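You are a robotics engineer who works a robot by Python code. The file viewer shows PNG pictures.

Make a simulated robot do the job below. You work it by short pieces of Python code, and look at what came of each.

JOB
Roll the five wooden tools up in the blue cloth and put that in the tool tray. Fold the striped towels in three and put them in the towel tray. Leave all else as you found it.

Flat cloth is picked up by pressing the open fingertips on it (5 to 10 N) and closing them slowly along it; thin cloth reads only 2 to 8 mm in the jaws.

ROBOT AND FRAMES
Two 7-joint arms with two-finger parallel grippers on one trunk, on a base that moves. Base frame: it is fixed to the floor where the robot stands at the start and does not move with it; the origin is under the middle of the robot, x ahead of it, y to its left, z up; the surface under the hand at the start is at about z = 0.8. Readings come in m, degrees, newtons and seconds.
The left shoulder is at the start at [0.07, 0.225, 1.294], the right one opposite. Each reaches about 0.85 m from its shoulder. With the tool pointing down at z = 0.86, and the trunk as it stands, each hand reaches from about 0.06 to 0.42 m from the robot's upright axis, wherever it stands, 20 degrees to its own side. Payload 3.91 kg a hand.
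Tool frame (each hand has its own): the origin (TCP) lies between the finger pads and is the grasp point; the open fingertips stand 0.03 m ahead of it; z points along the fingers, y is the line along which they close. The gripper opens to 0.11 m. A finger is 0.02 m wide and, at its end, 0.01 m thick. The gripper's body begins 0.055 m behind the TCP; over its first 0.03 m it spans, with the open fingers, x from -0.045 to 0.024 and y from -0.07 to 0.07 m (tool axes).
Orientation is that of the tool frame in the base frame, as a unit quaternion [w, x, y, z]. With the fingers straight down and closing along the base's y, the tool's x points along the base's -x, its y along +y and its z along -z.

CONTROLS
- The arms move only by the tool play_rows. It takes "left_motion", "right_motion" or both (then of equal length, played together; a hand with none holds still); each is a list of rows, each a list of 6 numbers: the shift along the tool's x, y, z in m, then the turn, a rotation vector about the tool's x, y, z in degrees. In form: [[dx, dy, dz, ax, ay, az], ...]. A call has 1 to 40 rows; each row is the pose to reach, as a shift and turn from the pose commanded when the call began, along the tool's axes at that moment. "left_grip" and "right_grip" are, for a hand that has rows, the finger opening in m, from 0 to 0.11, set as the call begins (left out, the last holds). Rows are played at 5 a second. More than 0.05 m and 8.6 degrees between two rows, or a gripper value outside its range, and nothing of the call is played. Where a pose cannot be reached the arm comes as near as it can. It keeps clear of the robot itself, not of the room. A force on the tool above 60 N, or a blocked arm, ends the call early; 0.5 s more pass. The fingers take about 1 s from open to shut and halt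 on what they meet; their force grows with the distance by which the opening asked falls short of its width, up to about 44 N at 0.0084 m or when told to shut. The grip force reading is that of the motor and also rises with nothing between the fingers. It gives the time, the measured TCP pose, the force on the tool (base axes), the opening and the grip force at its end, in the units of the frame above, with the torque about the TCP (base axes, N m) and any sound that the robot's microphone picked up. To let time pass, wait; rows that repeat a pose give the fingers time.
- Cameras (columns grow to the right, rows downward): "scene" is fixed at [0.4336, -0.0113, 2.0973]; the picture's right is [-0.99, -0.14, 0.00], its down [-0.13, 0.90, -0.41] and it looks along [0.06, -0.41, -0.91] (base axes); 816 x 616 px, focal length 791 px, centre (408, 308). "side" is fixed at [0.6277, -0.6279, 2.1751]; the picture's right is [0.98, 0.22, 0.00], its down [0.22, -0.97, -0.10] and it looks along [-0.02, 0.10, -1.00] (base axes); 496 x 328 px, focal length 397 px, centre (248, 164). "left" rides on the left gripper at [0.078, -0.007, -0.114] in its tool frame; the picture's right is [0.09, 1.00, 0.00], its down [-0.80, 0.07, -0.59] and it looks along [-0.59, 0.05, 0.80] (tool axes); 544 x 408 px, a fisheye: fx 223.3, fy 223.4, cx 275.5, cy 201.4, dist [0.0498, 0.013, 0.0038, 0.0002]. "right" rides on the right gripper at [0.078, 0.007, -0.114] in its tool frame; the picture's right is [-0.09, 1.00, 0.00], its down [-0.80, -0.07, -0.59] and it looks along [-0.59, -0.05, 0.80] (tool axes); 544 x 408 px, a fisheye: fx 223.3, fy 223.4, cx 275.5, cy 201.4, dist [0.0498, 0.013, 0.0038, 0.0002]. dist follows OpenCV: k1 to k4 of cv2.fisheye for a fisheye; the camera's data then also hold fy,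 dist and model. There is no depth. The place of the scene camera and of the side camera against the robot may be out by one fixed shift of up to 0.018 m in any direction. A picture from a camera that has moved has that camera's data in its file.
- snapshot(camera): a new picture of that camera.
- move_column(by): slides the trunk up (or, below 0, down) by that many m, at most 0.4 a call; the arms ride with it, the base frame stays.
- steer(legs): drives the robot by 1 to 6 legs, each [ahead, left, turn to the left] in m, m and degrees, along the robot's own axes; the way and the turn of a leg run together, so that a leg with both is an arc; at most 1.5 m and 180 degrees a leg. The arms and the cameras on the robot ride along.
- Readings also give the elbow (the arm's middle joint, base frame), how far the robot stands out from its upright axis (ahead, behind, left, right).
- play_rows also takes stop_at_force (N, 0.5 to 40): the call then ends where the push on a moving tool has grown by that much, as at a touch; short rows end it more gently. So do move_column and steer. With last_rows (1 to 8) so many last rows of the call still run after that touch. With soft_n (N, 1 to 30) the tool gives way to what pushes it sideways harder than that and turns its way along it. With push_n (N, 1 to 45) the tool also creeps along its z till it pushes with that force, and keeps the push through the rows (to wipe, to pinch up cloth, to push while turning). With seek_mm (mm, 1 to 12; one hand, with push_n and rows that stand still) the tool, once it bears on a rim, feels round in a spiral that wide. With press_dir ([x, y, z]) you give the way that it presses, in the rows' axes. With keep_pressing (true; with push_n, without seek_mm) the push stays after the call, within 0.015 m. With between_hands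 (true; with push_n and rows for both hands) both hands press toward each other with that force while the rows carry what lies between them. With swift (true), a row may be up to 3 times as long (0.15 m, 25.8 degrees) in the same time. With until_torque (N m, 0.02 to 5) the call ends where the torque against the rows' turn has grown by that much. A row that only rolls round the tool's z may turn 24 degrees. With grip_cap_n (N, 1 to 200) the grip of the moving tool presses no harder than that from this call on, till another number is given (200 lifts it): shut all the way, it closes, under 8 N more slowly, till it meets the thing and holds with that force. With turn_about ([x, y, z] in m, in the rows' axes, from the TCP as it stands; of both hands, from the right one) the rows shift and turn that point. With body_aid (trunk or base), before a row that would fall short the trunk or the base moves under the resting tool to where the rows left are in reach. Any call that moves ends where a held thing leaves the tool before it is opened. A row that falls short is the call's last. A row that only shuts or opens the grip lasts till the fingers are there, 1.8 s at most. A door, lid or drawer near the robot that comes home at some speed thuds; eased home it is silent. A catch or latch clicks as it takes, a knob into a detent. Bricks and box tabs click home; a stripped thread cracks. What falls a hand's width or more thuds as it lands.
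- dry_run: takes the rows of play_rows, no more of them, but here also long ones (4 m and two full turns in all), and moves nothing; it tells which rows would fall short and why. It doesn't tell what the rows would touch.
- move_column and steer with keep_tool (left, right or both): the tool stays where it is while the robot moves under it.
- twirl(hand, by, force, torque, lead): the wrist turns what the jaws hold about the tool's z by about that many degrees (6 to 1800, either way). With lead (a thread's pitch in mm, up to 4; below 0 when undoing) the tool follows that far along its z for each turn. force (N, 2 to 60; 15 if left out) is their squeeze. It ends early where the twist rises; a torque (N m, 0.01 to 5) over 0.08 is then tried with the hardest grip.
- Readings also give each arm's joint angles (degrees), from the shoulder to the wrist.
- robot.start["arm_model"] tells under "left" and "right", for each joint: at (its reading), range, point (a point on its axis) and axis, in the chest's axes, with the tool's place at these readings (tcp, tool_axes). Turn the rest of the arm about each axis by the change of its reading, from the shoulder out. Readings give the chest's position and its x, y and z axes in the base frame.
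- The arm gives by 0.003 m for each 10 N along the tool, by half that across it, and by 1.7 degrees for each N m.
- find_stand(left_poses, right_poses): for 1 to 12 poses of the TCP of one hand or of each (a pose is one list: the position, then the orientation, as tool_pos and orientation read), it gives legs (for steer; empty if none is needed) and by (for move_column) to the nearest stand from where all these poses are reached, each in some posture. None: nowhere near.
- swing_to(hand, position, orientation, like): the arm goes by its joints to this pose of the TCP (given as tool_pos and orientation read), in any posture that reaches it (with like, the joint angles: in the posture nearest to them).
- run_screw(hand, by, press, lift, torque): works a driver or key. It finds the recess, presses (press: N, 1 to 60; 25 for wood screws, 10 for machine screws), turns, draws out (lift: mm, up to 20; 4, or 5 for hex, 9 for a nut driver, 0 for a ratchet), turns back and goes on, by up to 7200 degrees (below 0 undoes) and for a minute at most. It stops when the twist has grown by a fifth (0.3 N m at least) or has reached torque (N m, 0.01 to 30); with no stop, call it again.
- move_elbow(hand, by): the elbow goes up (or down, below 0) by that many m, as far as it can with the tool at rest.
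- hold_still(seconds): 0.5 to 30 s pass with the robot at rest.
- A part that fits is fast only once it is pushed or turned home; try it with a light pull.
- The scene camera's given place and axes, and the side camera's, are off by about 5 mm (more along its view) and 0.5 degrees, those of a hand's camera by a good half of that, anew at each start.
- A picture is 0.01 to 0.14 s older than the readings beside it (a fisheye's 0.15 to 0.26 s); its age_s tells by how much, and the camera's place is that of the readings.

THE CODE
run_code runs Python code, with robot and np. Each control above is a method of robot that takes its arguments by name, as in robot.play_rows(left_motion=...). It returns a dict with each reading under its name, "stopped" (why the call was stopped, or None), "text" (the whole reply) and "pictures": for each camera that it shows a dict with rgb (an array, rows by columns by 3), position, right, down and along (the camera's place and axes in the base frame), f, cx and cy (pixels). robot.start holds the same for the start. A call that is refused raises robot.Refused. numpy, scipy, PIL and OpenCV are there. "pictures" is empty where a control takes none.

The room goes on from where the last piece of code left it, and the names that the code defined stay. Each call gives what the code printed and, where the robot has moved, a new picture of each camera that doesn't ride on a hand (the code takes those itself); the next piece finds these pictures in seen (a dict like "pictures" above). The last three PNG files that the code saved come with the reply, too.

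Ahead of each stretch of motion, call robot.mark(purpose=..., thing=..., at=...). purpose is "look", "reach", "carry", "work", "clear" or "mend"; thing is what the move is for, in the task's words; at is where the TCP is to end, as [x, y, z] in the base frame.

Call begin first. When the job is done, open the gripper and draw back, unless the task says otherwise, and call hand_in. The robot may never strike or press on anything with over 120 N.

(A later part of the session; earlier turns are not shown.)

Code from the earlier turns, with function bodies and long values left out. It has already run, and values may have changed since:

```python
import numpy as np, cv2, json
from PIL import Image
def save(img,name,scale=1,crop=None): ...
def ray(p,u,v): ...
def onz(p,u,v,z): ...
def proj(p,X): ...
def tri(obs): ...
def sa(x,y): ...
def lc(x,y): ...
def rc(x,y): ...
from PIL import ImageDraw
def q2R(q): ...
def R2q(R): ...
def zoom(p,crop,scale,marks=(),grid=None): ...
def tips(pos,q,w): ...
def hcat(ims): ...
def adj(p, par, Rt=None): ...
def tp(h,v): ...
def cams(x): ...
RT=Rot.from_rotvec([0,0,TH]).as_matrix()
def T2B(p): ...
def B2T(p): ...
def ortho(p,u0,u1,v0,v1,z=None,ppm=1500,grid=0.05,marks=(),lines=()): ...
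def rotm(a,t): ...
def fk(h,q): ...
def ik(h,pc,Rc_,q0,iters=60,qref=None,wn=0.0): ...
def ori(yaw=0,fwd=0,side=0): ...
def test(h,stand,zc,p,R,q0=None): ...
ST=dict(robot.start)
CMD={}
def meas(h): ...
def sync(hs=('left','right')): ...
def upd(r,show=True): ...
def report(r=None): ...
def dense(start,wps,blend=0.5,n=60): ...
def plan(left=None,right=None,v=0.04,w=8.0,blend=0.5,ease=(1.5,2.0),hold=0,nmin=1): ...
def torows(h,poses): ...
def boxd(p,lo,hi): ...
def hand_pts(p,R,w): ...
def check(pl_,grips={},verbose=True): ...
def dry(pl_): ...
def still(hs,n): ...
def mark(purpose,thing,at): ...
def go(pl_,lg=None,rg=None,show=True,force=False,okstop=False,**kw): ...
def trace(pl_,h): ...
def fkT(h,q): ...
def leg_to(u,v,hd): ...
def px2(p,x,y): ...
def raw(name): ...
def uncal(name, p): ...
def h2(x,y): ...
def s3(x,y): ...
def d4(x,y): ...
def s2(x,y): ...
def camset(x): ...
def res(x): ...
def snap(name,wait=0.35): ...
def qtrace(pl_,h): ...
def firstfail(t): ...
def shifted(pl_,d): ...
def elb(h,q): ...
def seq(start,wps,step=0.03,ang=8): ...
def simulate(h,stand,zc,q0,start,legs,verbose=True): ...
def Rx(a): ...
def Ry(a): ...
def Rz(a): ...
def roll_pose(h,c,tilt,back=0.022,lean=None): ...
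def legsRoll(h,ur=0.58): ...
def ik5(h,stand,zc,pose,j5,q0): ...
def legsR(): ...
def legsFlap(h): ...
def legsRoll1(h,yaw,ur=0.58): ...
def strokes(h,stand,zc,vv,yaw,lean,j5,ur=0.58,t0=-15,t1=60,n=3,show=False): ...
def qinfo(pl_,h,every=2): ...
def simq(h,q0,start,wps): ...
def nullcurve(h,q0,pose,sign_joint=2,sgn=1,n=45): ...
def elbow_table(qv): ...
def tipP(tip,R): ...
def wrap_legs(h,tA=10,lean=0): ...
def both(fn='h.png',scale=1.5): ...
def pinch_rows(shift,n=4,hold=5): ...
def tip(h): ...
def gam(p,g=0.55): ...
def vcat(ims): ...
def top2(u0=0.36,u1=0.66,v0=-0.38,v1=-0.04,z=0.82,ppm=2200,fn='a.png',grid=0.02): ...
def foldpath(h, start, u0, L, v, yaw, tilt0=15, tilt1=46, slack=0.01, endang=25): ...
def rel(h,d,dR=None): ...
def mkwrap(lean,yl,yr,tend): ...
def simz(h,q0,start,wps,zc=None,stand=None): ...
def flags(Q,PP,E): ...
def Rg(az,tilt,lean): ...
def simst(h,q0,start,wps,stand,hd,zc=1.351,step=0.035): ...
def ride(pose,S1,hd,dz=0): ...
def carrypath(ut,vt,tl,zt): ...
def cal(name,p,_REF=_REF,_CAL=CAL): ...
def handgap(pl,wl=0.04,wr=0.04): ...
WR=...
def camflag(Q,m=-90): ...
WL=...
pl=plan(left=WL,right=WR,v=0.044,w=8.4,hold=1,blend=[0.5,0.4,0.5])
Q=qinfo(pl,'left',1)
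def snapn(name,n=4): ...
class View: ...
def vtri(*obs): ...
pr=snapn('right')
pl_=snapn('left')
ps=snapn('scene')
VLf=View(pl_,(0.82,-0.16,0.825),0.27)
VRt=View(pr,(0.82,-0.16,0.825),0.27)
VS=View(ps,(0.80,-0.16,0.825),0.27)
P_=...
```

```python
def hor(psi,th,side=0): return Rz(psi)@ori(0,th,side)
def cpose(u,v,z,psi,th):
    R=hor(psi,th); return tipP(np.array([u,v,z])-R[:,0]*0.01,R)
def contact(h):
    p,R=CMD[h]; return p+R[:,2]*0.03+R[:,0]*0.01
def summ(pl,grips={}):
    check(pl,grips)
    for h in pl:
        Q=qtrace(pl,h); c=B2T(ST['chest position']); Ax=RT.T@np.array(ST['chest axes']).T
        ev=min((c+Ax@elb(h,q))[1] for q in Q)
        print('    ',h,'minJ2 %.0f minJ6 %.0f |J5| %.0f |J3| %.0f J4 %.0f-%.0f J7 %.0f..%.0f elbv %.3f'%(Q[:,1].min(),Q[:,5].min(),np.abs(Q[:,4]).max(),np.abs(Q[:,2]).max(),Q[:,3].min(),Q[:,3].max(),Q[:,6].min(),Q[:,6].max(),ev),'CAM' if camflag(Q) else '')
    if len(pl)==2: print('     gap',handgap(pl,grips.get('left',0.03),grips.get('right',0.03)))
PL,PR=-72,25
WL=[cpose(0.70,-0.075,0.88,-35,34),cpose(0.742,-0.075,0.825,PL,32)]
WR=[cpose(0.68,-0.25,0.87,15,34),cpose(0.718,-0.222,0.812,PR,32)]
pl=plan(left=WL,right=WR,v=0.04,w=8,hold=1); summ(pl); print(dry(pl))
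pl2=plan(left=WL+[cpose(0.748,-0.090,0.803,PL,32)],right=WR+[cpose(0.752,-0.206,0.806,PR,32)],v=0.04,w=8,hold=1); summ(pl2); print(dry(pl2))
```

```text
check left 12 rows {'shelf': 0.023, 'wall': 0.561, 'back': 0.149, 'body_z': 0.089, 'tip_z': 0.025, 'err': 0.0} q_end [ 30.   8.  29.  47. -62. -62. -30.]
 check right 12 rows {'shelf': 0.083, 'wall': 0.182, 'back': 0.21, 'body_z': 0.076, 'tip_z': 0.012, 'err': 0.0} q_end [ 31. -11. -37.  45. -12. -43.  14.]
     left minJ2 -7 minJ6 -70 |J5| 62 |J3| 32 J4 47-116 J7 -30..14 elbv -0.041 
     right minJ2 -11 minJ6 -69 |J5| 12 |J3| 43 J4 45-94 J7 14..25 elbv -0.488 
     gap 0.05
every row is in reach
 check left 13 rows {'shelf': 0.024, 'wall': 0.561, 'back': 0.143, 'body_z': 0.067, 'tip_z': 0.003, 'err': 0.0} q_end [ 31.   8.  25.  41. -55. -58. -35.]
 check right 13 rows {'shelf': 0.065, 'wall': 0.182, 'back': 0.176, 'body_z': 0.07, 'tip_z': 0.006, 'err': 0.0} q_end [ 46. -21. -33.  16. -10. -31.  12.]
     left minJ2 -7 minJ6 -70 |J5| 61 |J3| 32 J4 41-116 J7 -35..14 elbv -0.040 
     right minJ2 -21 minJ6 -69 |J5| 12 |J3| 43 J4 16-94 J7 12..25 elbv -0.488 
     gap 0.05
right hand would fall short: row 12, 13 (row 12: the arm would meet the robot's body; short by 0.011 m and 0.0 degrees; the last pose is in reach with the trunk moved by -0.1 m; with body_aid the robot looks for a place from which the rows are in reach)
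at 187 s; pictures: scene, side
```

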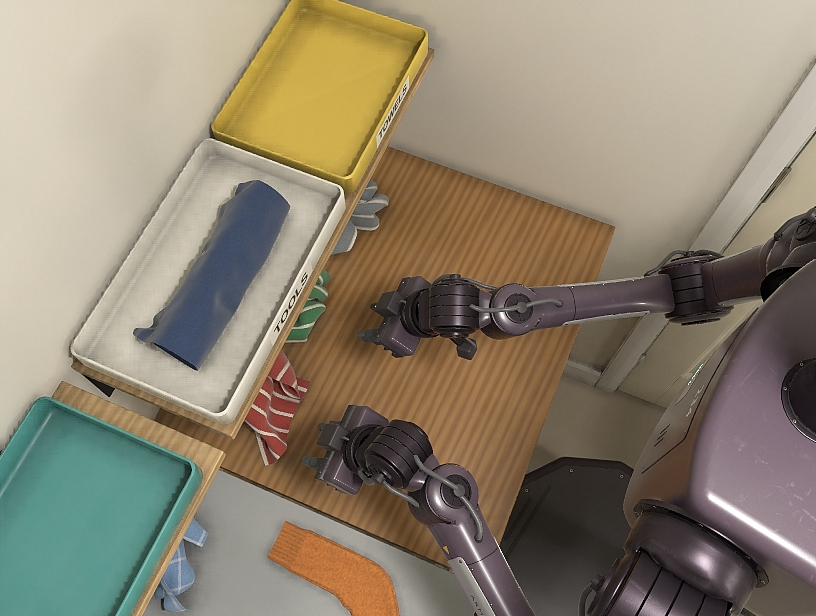

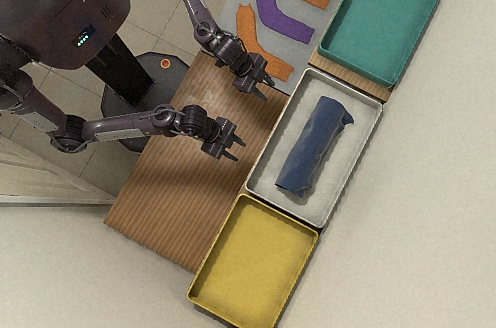

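```python
def standnow():
    x,y,hd=ST['robot x, y, heading']; return B2T(np.array([x,y,0]))[:2],hd+15,ST['chest position'][2]
def ride(pose,S1,hd1,z1=None):
    s0,h0,z0=standnow(); z1=z0 if z1 is None else z1; Rh=Rz(hd1-h0)
    return (np.array([S1[0],S1[1],z1-z0])+Rh@(pose[0]-np.array([s0[0],s0[1],0])),Rh@pose[1])
def brief(Q,PP,E):
    lo,hi=[0.722,-0.75,1.088],[0.97,0.8,1.158]
    sh=min(min(boxd(x,lo,hi)-r for x,r in [(P[3],0.06),(P[4],0.048),(P[5],0.048),(P[6],0.045),((P[3]+P[4])/2,0.05),((P[5]+P[4])/2,0.045)]) for P in PP)
    return f"{Q[-1].round(0)} J2>{Q[:,1].min():.0f} J6>{Q[:,5].min():.0f} |J5|<{np.abs(Q[:,4]).max():.0f} J4>{Q[:,3].min():.0f} ev {PP[:,3,1].min():.2f} sh {sh:.3f}"+(' E%.3f'%E if E>0.001 else '')+(' CAM' if camflag(Q) else '')
print(standnow())
for S1,hd,zc in (((0.106,-0.213),0,1.35),((0.106,-0.213),0,1.27),((0.106,-0.213),5,1.27),((0.09,-0.17),0,1.27),((0.106,-0.213),-4,1.25)):
    print(S1,hd,zc)
    for PL,PR in((-72,25),(-55,12)):
        for h,W in(('left',[cpose(0.742,-0.075,0.825,PL,32),cpose(0.748,-0.090,0.803,PL,32)]),('right',[cpose(0.718,-0.222,0.812,PR,32),cpose(0.752,-0.206,0.806,PR,32)])):
            print('   ',h[0],PL if h=='left' else PR,brief(*simst(h,ST[h+'_joint angles'],ride(CMD[h],S1,hd,zc),W,S1,hd,zc)))
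```

```text
(array([ 0.1071, -0.2122]), -11.8, 1.3502)
(0.106, -0.213) 0 1.35
    l -72 [ 47.   2.  12.  17. -41. -51. -47.] J2>-6 J6>-68 |J5|<54 J4>17 ev -0.01 sh 0.023
    r 25 [ 30.  -4. -29.  47. -11. -43.  15.] J2>-4 J6>-65 |J5|<11 J4>47 ev -0.45 sh 0.065
    l -55 [ 33.   0.   7.  41. -40. -50. -26.] J2>-4 J6>-68 |J5|<45 J4>41 ev -0.00 sh 0.035
    r 12 [ 30.  -6. -35.  47.  -0. -46.  25.] J2>-6 J6>-66 |J5|<7 J4>47 ev -0.46 sh 0.070
(0.106, -0.213) 0 1.27
    l -72 [ 39.  -5.  24.  45. -52. -73. -38.] J2>-15 J6>-80 |J5|<58 J4>45 ev -0.05 sh 0.025
    r 25 [ 27.  -4. -23.  65. -13. -58.  13.] J2>-4 J6>-66 |J5|<14 J4>65 ev -0.44 sh 0.065
    l -55 [ 30.  -7.  18.  60. -45. -69. -25.] J2>-11 J6>-74 |J5|<49 J4>60 ev -0.04 sh 0.037
    r 12 [ 28.  -4. -32.  65.  -1. -60.  22.] J2>-4 J6>-68 |J5|<4 J4>65 ev -0.45 sh 0.070
(0.106, -0.213) 5 1.27
    l -72 [ 44.  -6.  17.  36. -47. -69. -41.] J2>-14 J6>-78 |J5|<55 J4>36 ev -0.04 sh 0.030
    r 25 [ 23.  -1. -19.  71. -14. -60.  14.] J2>-1 J6>-68 |J5|<15 J4>71 ev -0.44 sh 0.065
    l -55 [ 33.  -8.  12.  53. -42. -66. -26.] J2>-11 J6>-72 |J5|<45 J4>53 ev -0.02 sh 0.046
    r 12 [ 24.   1. -28.  71.  -1. -62.  23.] J2>1 J6>-69 |J5|<6 J4>71 ev -0.44 sh 0.070
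(0.09, -0.17) 0 1.27
    l -72 [ 42.  -6.  17.  38. -46. -68. -38.] J2>-13 J6>-76 |J5|<53 J4>38 ev -0.00 sh 0.025
    r 25 [ 27.  -3. -17.  64. -18. -58.  11.] J2>-3 J6>-67 |J5|<18 J4>64 ev -0.41 sh 0.065
    l -55 [ 33.  -7.  11.  54. -39. -65. -24.] J2>-10 J6>-71 |J5|<43 J4>54 ev 0.01 sh 0.037
    r 12 [ 27.  -2. -25.  65.  -5. -59.  20.] J2>-2 J6>-68 |J5|<5 J4>65 ev -0.41 sh 0.070
(0.106, -0.213) -4 1.25
    l -72 [ 37.  -7.  34.  55. -56. -82. -37.] J2>-18 J6>-89 |J5|<60 J4>55 ev -0.08 sh 0.030
    r 25 [ 29.  -8. -25.  63. -14. -60.  12.] J2>-8 J6>-67 |J5|<14 J4>63 ev -0.45 sh 0.065
    l -55 [ 28.  -9.  27.  68. -47. -76. -26.] J2>-14 J6>-80 |J5|<49 J4>68 ev -0.06 sh 0.047
    r 12 [ 30.  -7. -34.  63.  -1. -62.  21.] J2>-7 J6>-68 |J5|<3 J4>63 ev -0.45 sh 0.070
at 187 s; pictures: none, as the robot has not moved
```

```python
mark('reach','red striped towel',(0.735,-0.21,0.835))
r=robot.steer(legs=[[0,0,11.8]]); upd(r); sync(); print(standnow())
PL,PR=-58,22
WL=[cpose(0.685,-0.035,0.875,-32,34),cpose(0.735,-0.078,0.824,PL,32)]
WR=[cpose(0.69,-0.225,0.865,18,34),cpose(0.720,-0.220,0.813,PR,32)]
pl=plan(left=WL,right=WR,v=0.04,w=8,hold=1); summ(pl)
r=go(pl,lg=0.029,rg=0.030)
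pr=snapn('right'); pl_=snapn('left')
VLf=View(pl_,(0.748,-0.09,0.808),0.13); VRt=View(pr,(0.752,-0.206,0.812),0.13)
hcat([VLf.im,VRt.im]).save('a.png')
hcat([ortho(gam(pl_,0.8),0.70,0.80,-0.14,-0.04,z=0.803,ppm=7000,grid=0.01),ortho(gam(pr,0.8),0.70,0.80,-0.26,-0.16,z=0.803,ppm=7000,grid=0.01)]).save('b.png')
```

```text
l p [0.6019 0.0028 0.9841] z [ 0.6   0.12 -0.79] y [-0.2   0.98 -0.  ] F [-0.1  3.  -1. ] w 0.0418 gf 0.0 q [ -8  21 -20 118  22 -72  18] elb [0.16 0.11 1.07]
r p [ 0.6532 -0.2007  0.9801] z [ 0.6   0.13 -0.79] y [-0.21  0.98 -0.  ] F [1.  1.7 0.3] w 0.0405 gf 0.0 q [ 17   9 -45  97   9 -71  26] elb [ 0.28 -0.47  1.07]
t 188.2 chest [ 0.113 -0.213  1.35 ]
   stops so far : 1
(array([ 0.1089, -0.2137]), 0.0, 1.3502)
 check left 12 rows {'shelf': 0.037, 'wall': 0.612, 'back': 0.163, 'body_z': 0.088, 'tip_z': 0.024, 'err': 0.0} q_end [ 30.   0.  11.  48. -47. -56. -24.]
 check right 12 rows {'shelf': 0.066, 'wall': 0.206, 'back': 0.212, 'body_z': 0.077, 'tip_z': 0.013, 'err': 0.0} q_end [ 22.   0. -30.  62.  -9. -49.  18.]
     left minJ2 -5 minJ6 -70 |J5| 47 |J3| 17 J4 48-116 J7 -24..15 elbv -0.009 
     right minJ2 0 minJ6 -69 |J5| 9 |J3| 43 J4 62-95 J7 18..25 elbv -0.464 
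     gap 0.042
l p [ 0.7317 -0.0717  0.8545] z [ 0.28 -0.45 -0.85] y [0.85 0.52 0.  ] F [-0.9  2.7 -0.4] w 0.0288 gf 0.0 q [ 30   1  11  49 -49 -55 -22] elb [0.34 0.02 1.1 ]
r p [ 0.7125 -0.2224  0.8437] z [ 0.49  0.2  -0.85] y [-0.37  0.93  0.  ] F [ 0.1 -0.6  0.2] w 0.0295 gf 0.1 q [ 22   0 -31  64  -9 -49  18] elb [ 0.3  -0.43  1.08]
t 190.9 chest [ 0.114 -0.212  1.35 ]
   left joints allow a turn about the tool's z of : [270.0, -70.0]
   right joints allow a turn about the tool's z of : [30.0, -310.0]
   stops so far : 1
at 191 s; pictures: scene, side, a.png, b.png
```

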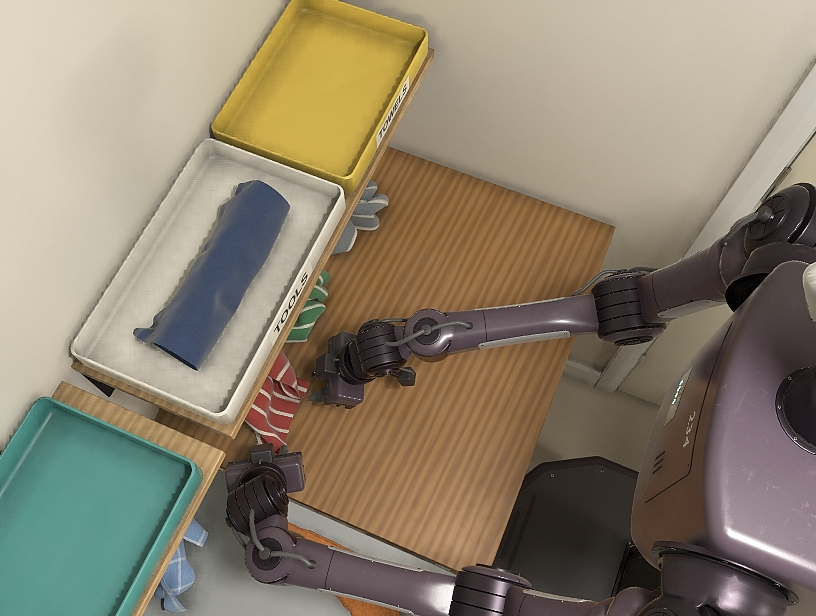

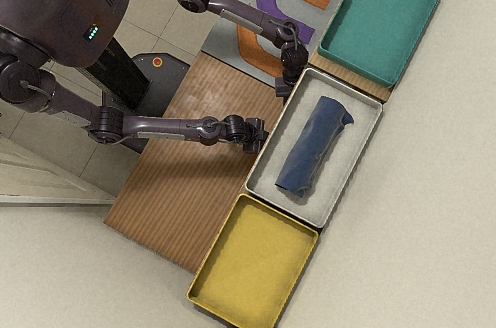

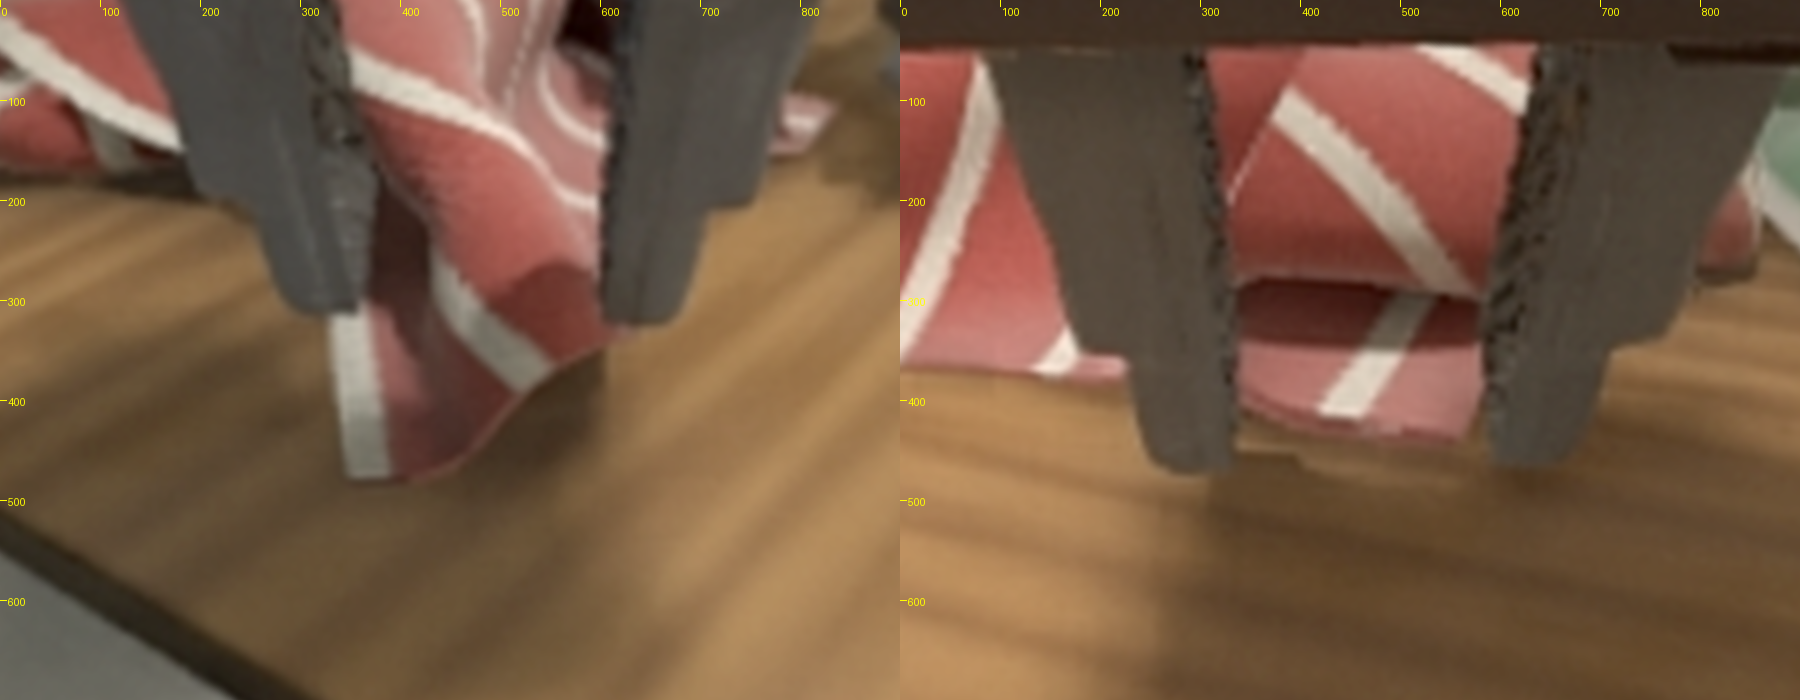

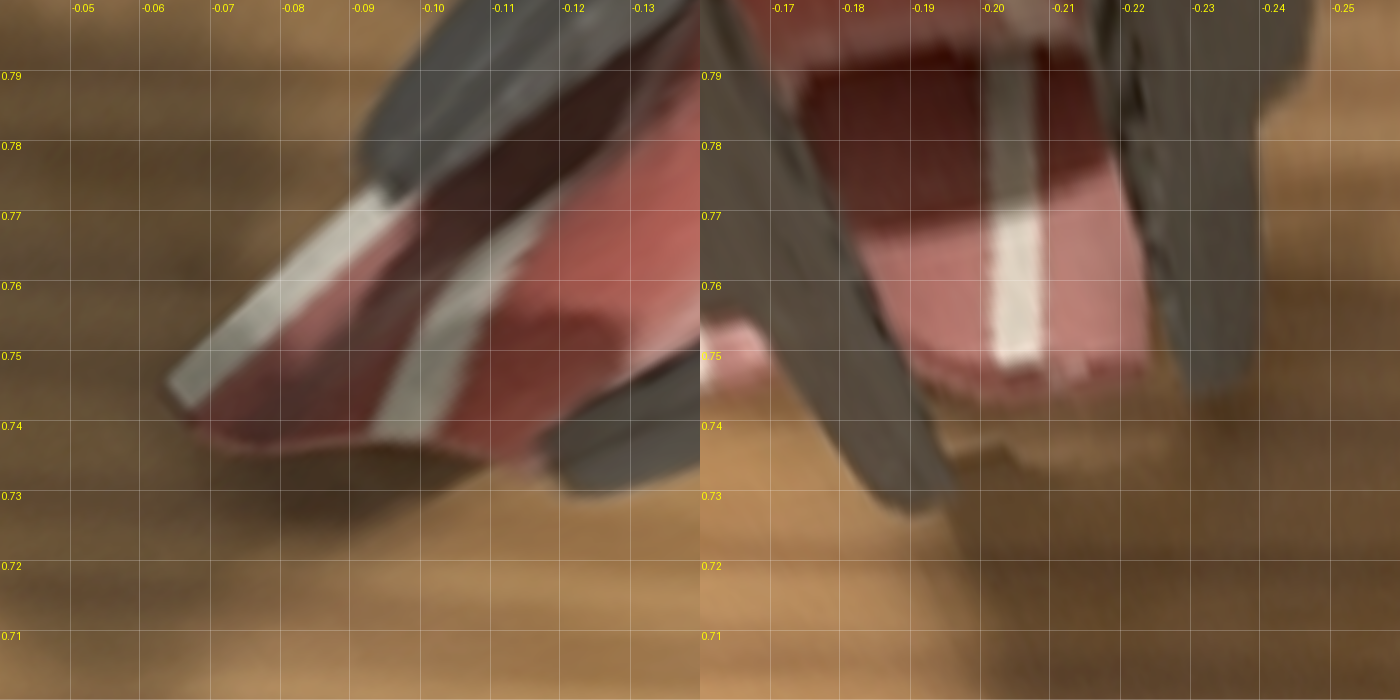

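```python
pr=snapn('right',8); ps=snapn('scene',8); pl_=snapn('left',8)
hcat([View(pr,(0.748,-0.205,0.806),0.06,g=0.7).im,View(ps,(0.75,-0.205,0.806),0.08,g=0.7).im]).save('a.png')
hcat([View(pl_,(0.748,-0.2,0.815),0.09,g=0.7).im,View(pl_,(0.85,-0.11,0.82),0.16,g=0.7).im]).save('b.png')
```

```text
at 191 s; pictures: a.png, b.png
```

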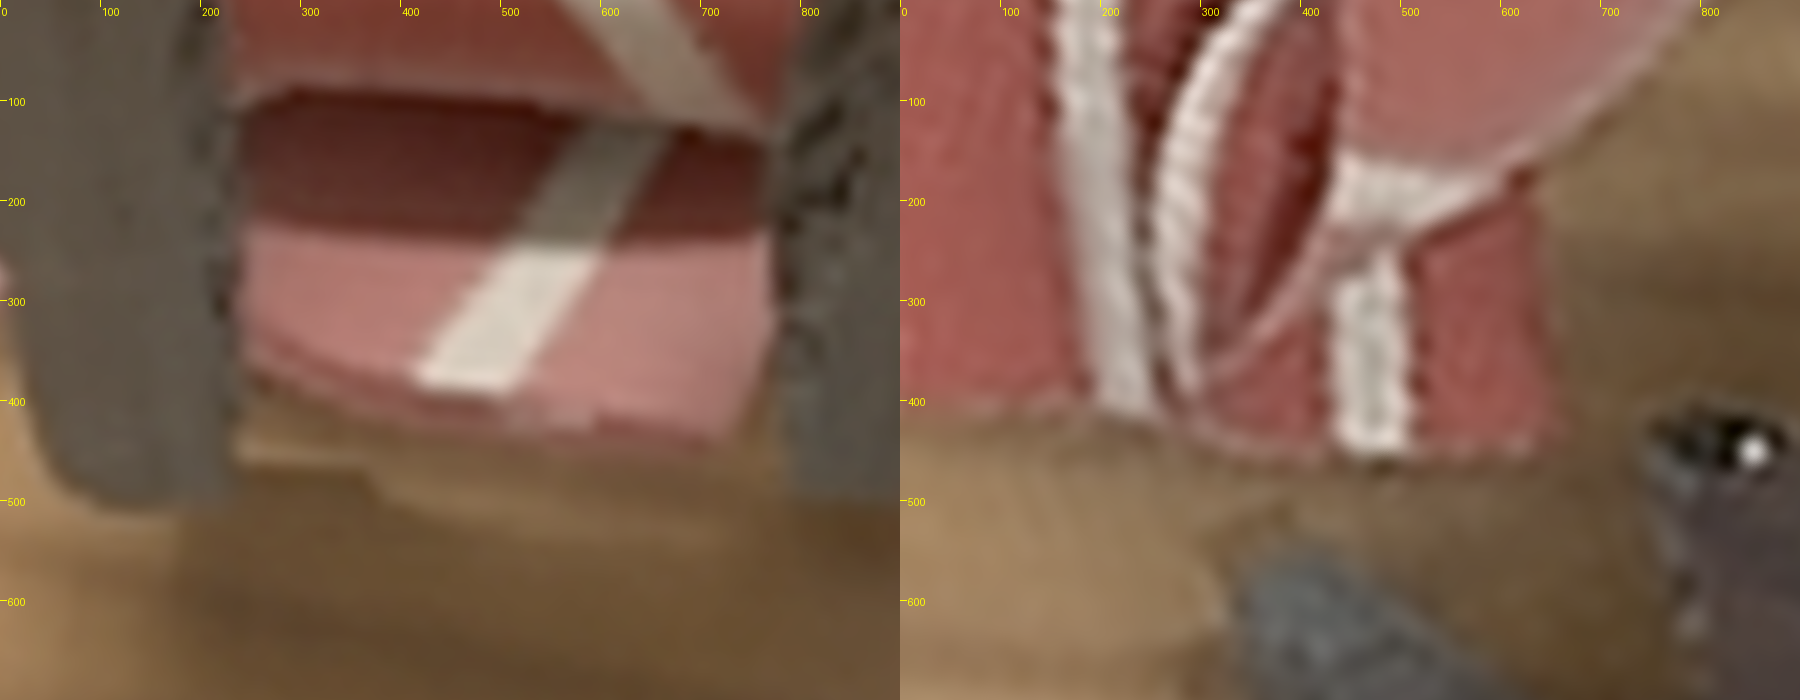

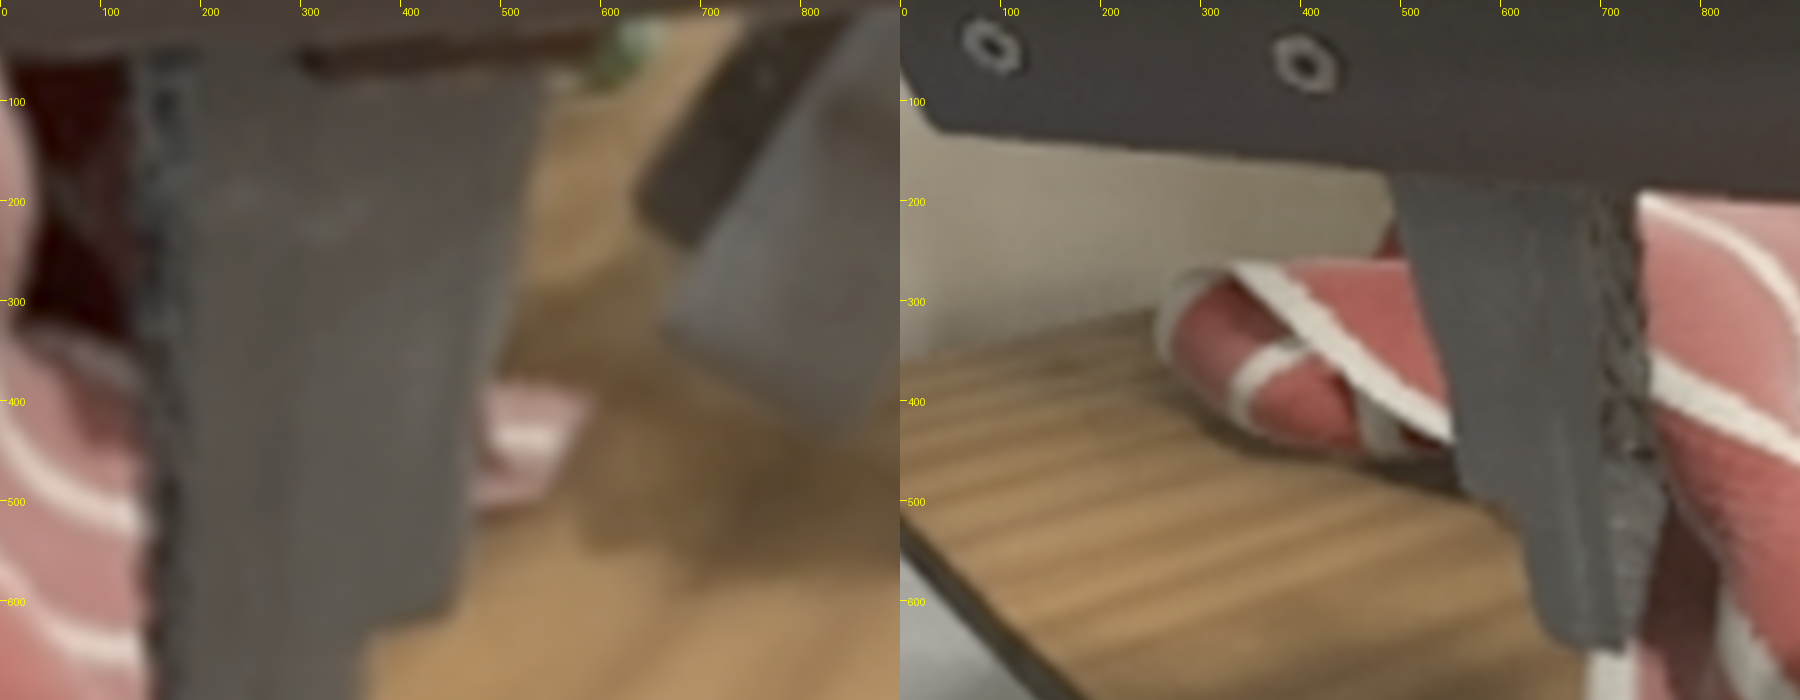

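```python
def pinch(hs,n_press=4,shift=None,push=6,cap=22,hold=5):
    R=CMD[hs[0]][1]; pdir=[float(x) for x in (R.T@np.array([0,0,-1.])).round(3)]
    r=go(still(hs,n_press),push_n=push,press_dir=pdir,show=False)
    print('contact',{h:contact(h).round(4) for h in hs},{h:ST[h+'_ft_force'] for h in hs})
    sh={h:(0,0,0) for h in hs}; sh.update(shift or {})
    kw={('lg' if h=='left' else 'rg'):0 for h in hs}
    return go(pinch_rows(sh,n=3,hold=hold-1),push_n=push,press_dir=pdir,grip_cap_n=cap,**kw)
pl=plan(left=[cpose(0.742,-0.085,0.816,PL,32),cpose(0.7465,-0.0895,0.8045,PL,32)],right=[cpose(0.748,-0.207,0.8125,PR,32),cpose(0.754,-0.2045,0.8055,PR,32)],v=0.014,ease=(1,1.5),blend=0.35); summ(pl)
go(pl,lg=0.026,rg=0.027,show=False)
r=pinch(['left','right'])
pr=snapn('right'); pl_=snapn('left')
hcat([View(pl_,(0.748,-0.09,0.812),0.13).im,View(pr,(0.754,-0.205,0.812),0.13).im]).save('a.png')
```

```text
check left 4 rows {'shelf': 0.038, 'wall': 0.601, 'back': 0.152, 'body_z': 0.068, 'tip_z': 0.004, 'err': 0.0} q_end [ 34.   1.   8.  39. -42. -51. -27.]
 check right 4 rows {'shelf': 0.065, 'wall': 0.251, 'back': 0.178, 'body_z': 0.069, 'tip_z': 0.005, 'err': 0.0} q_end [ 31.  -5. -30.  47.  -9. -44.  17.]
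     left minJ2 1 minJ6 -55 |J5| 47 |J3| 10 J4 39-47 J7 -27..-23 elbv 0.022 
     right minJ2 -5 minJ6 -48 |J5| 9 |J3| 30 J4 47-59 J7 17..18 elbv -0.419 
     gap 0.039
contact {'left': array([ 0.7478, -0.0895,  0.8005]), 'right': array([ 0.7537, -0.2039,  0.8023])} {'left': [0.7, 0.5, 6.0], 'right': [0.1, -0.5, 6.1]}
l p [ 0.7442 -0.0827  0.8313] z [ 0.28 -0.45 -0.85] y [0.85 0.53 0.  ] F [0.4 1.7 6.6] w 0.0 gf 34.0 q [ 34   1   8  38 -42 -50 -28] elb [0.36 0.02 1.11]
r p [ 0.7472 -0.2066  0.8331] z [ 0.49  0.19 -0.85] y [-0.37  0.93 -0.  ] F [ 1.  -0.7  6.5] w 0.0015 gf 24.1 q [ 30  -5 -31  47  -8 -44  17] elb [ 0.34 -0.4   1.1 ]
t 196.6 chest [ 0.113 -0.212  1.35 ]
   left_mean force : [0.78, 1.24, 6.13]
   right_mean force : [0.97, -0.95, 5.89]
   left joints allow a turn about the tool's z of : [270.0, -90.0]
   right joints allow a turn about the tool's z of : [20.0, -310.0]
   stops so far : 1
at 197 s; pictures: scene, side, a.png
```

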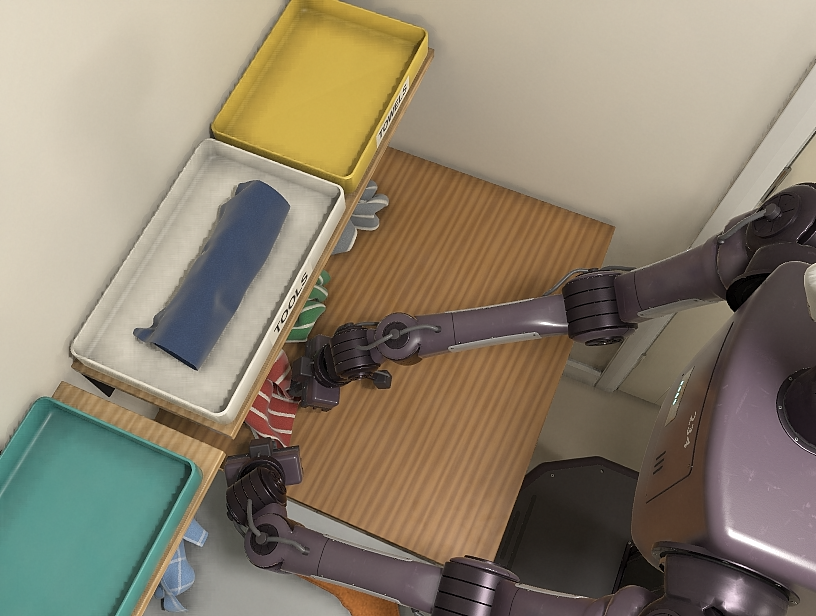

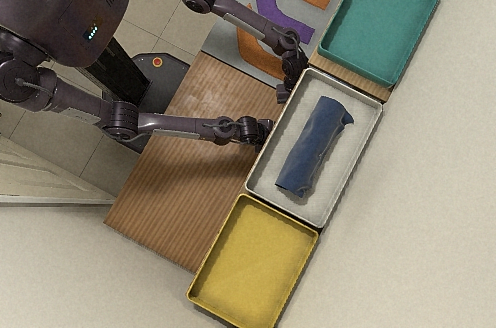

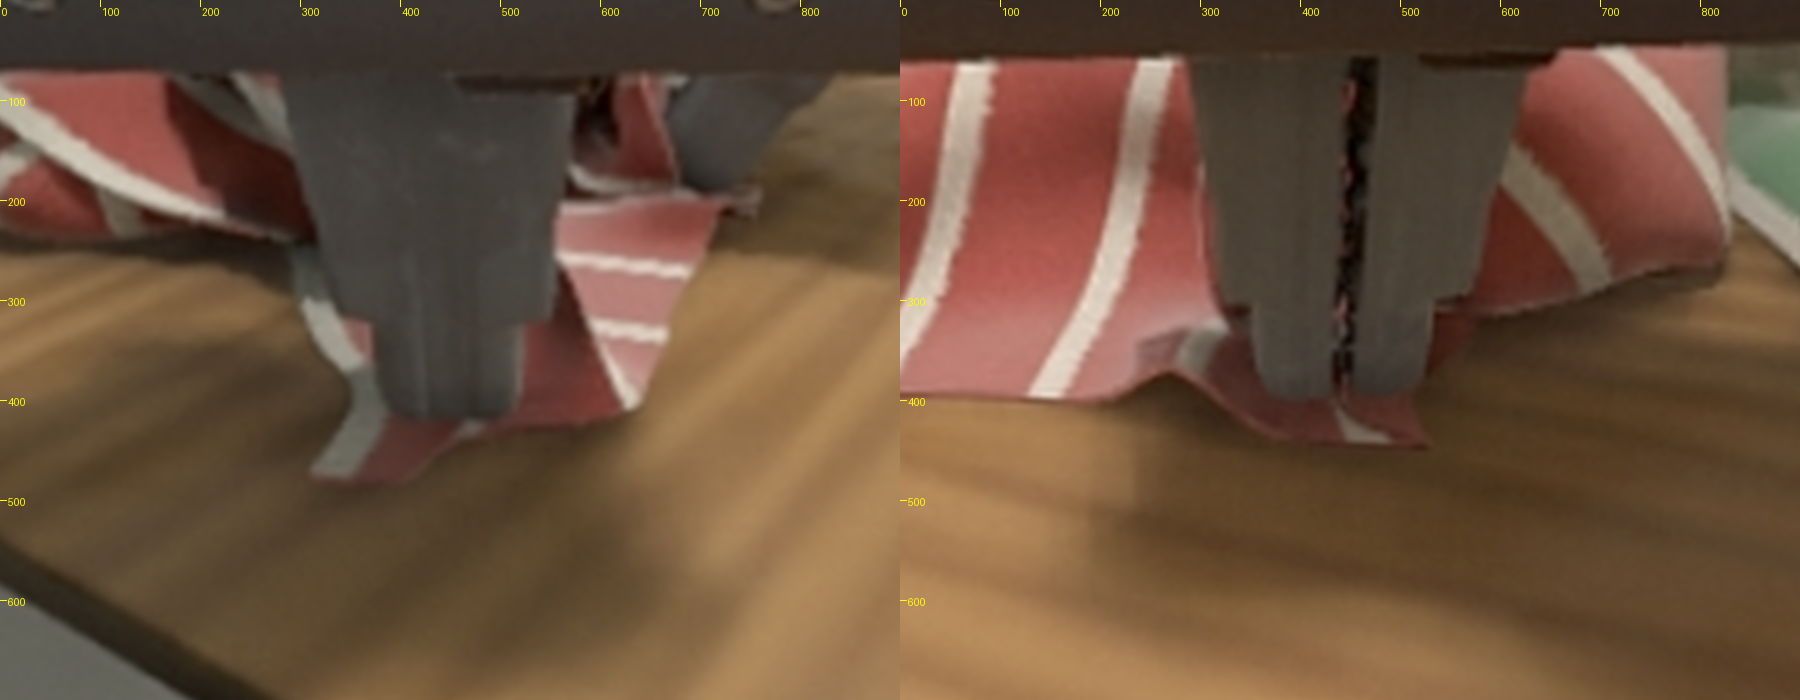

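```python
def pdir_of(h): return [float(x) for x in (CMD[h][1].T@np.array([0,0,-1.])).round(3)]
cl,cr=contact('left'),contact('right')
pl=plan(left=[cpose(0.63,-0.095,cl[2],-45,32)],right=[cpose(0.632,-0.232,cr[2],22,32)],v=0.016,w=4); summ(pl)
mark('mend','red striped towel',pl['right'][-1][0])
r=go(pl,push_n=5,press_dir=pdir_of('left'))
pr=snapn('right'); pl_=snapn('left')
hcat([View(pl_,contact('left')+[0,0,0.01],0.15).im,View(pr,contact('right')+[0,0,0.01],0.15).im]).save('a.png')
top2(u0=0.56,u1=0.84,v0=-0.36,v1=-0.02,z=0.81,fn='b.png');
```

```text
check left 10 rows {'shelf': 0.056, 'wall': 0.583, 'back': 0.158, 'body_z': 0.064, 'tip_z': 0.001, 'err': 0.0} q_end [  2.  -3.   5.  81. -39. -55. -13.]
 check right 10 rows {'shelf': 0.072, 'wall': 0.206, 'back': 0.185, 'body_z': 0.066, 'tip_z': 0.002, 'err': 0.0} q_end [  7.   8. -34.  82.  -5. -52.  19.]
     left minJ2 -3 minJ6 -55 |J5| 43 |J3| 7 J4 41-81 J7 -26..-13 elbv 0.002 
     right minJ2 -4 minJ6 -52 |J5| 8 |J3| 34 J4 49-82 J7 17..19 elbv -0.464 
     gap 0.032
l p [ 0.6246 -0.0896  0.8315] z [ 0.38 -0.38 -0.85] y [0.71 0.71 0.01] F [-0.1  0.5  2.9] w 0.0 gf 33.6 q [  2  -2   5  82 -40 -54 -12] elb [0.21 0.   1.05]
r p [ 0.6265 -0.2351  0.833 ] z [ 0.5   0.2  -0.84] y [-0.38  0.93 -0.  ] F [2.4 2.4 5.9] w 0.0015 gf 23.7 q [  7   8 -35  82  -4 -51  18] elb [ 0.23 -0.47  1.06]
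t 199.0 chest [ 0.112 -0.212  1.35 ]
   left joints allow a turn about the tool's z of : [270.0, -20.0]
   right joints allow a turn about the tool's z of : [50.0, -310.0]
   stops so far : 1
at 199 s; pictures: scene, side, a.png, b.png
```

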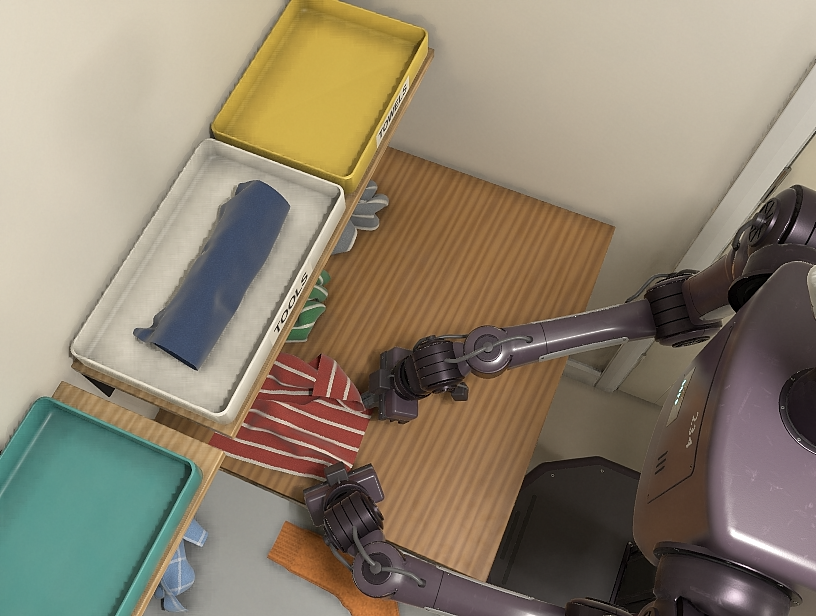

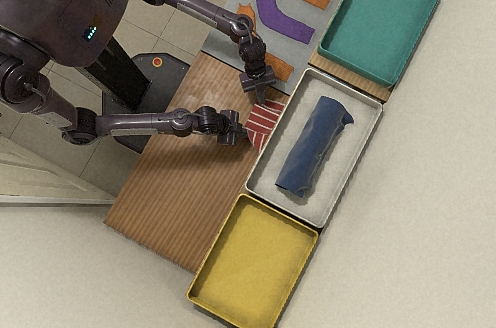

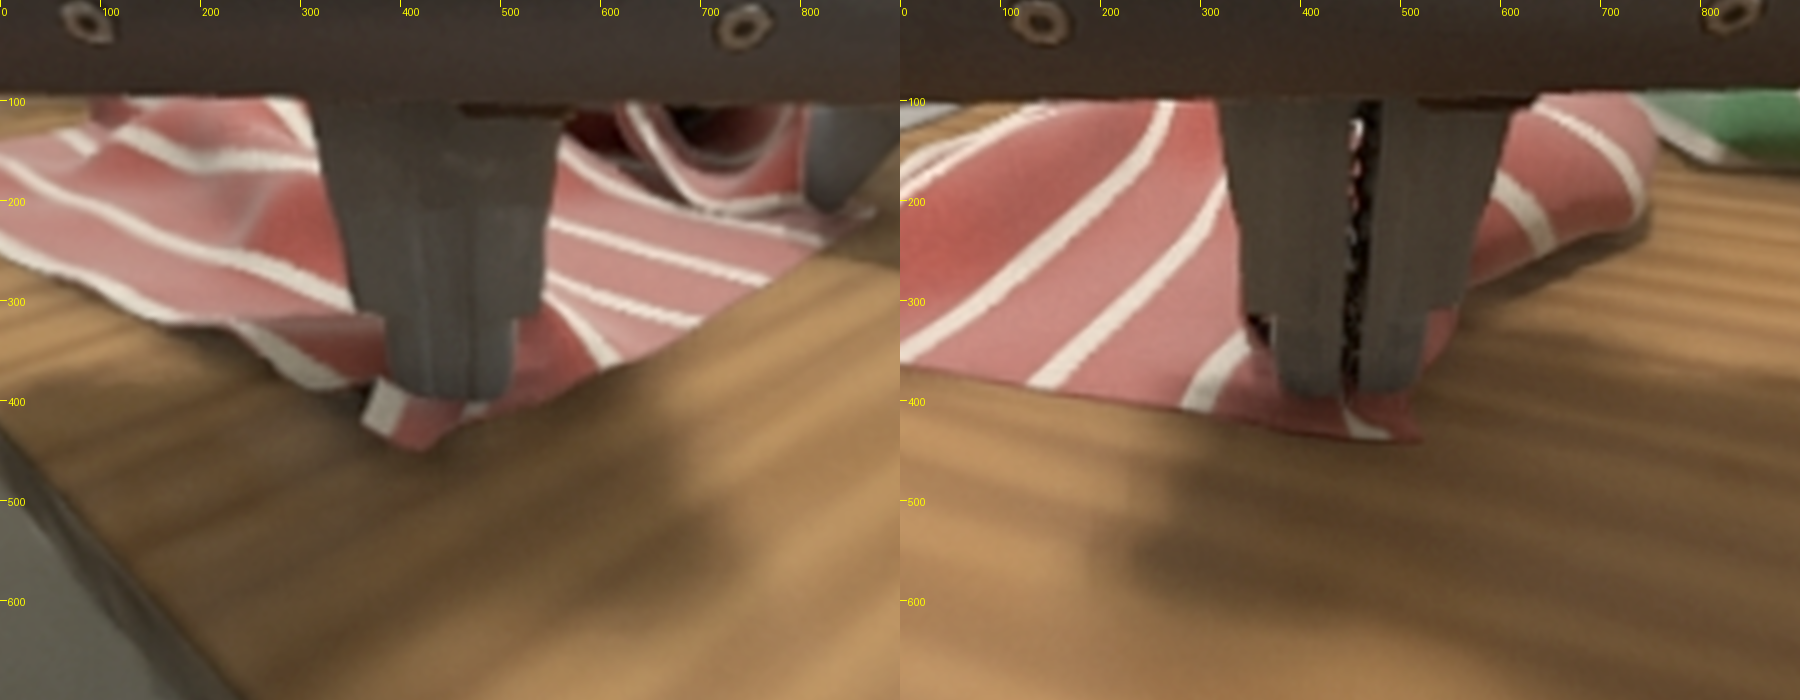

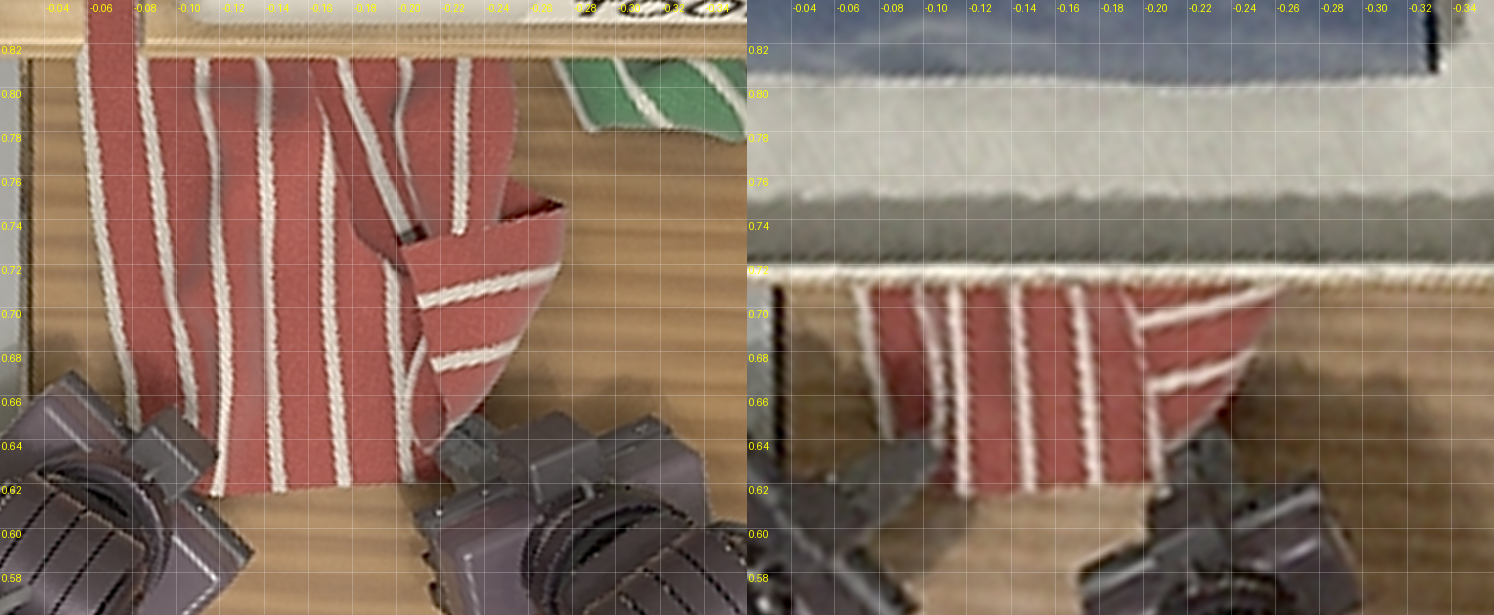

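```python
cr=contact('right')
pl=plan(right=[cpose(0.64,-0.236,0.85,20,33),cpose(0.685,-0.24,0.885,14,36)],v=0.022,w=5,hold=1); summ(pl)
mark('mend','red striped towel: lay its far fold back',pl['right'][-1][0])
r=go(pl); sync(['right'])
pr=snapn('right'); pl_=snapn('left')
hcat([View(pl_,(0.72,-0.2,0.84),0.3).im,View(pr,(0.70,-0.21,0.83),0.25).im]).save('a.png')
top2(u0=0.56,u1=0.84,v0=-0.36,v1=-0.02,z=0.81,fn='b.png');
```

```text
check right 7 rows {'shelf': 0.08, 'wall': 0.205, 'back': 0.257, 'body_z': 0.075, 'tip_z': 0.013, 'err': 0.0} q_end [ 13.   6. -33.  87.  -0. -60.  21.]
     right minJ2 6 minJ6 -60 |J5| 5 |J3| 34 J4 83-88 J7 19..21 elbv -0.465 
l p [ 0.6248 -0.0896  0.8315] z [ 0.38 -0.38 -0.85] y [0.71 0.71 0.01] F [-0.9  0.2  3.1] w 0.0 gf 33.5 q [  2  -2   5  82 -40 -54 -12] elb [0.21 0.   1.05]
r p [ 0.6748 -0.2427  0.911 ] z [ 0.56  0.14 -0.81] y [-0.24  0.97  0.  ] F [ 0.4  2.2 -0.2] w 0.0015 gf 23.7 q [ 12   6 -33  87   0 -60  21] elb [ 0.26 -0.46  1.06]
t 200.7 chest [ 0.113 -0.212  1.35 ]
   right joints allow a turn about the tool's z of : [50.0, -330.0]
   stops so far : 1
at 201 s; pictures: scene, side, a.png, b.png
```

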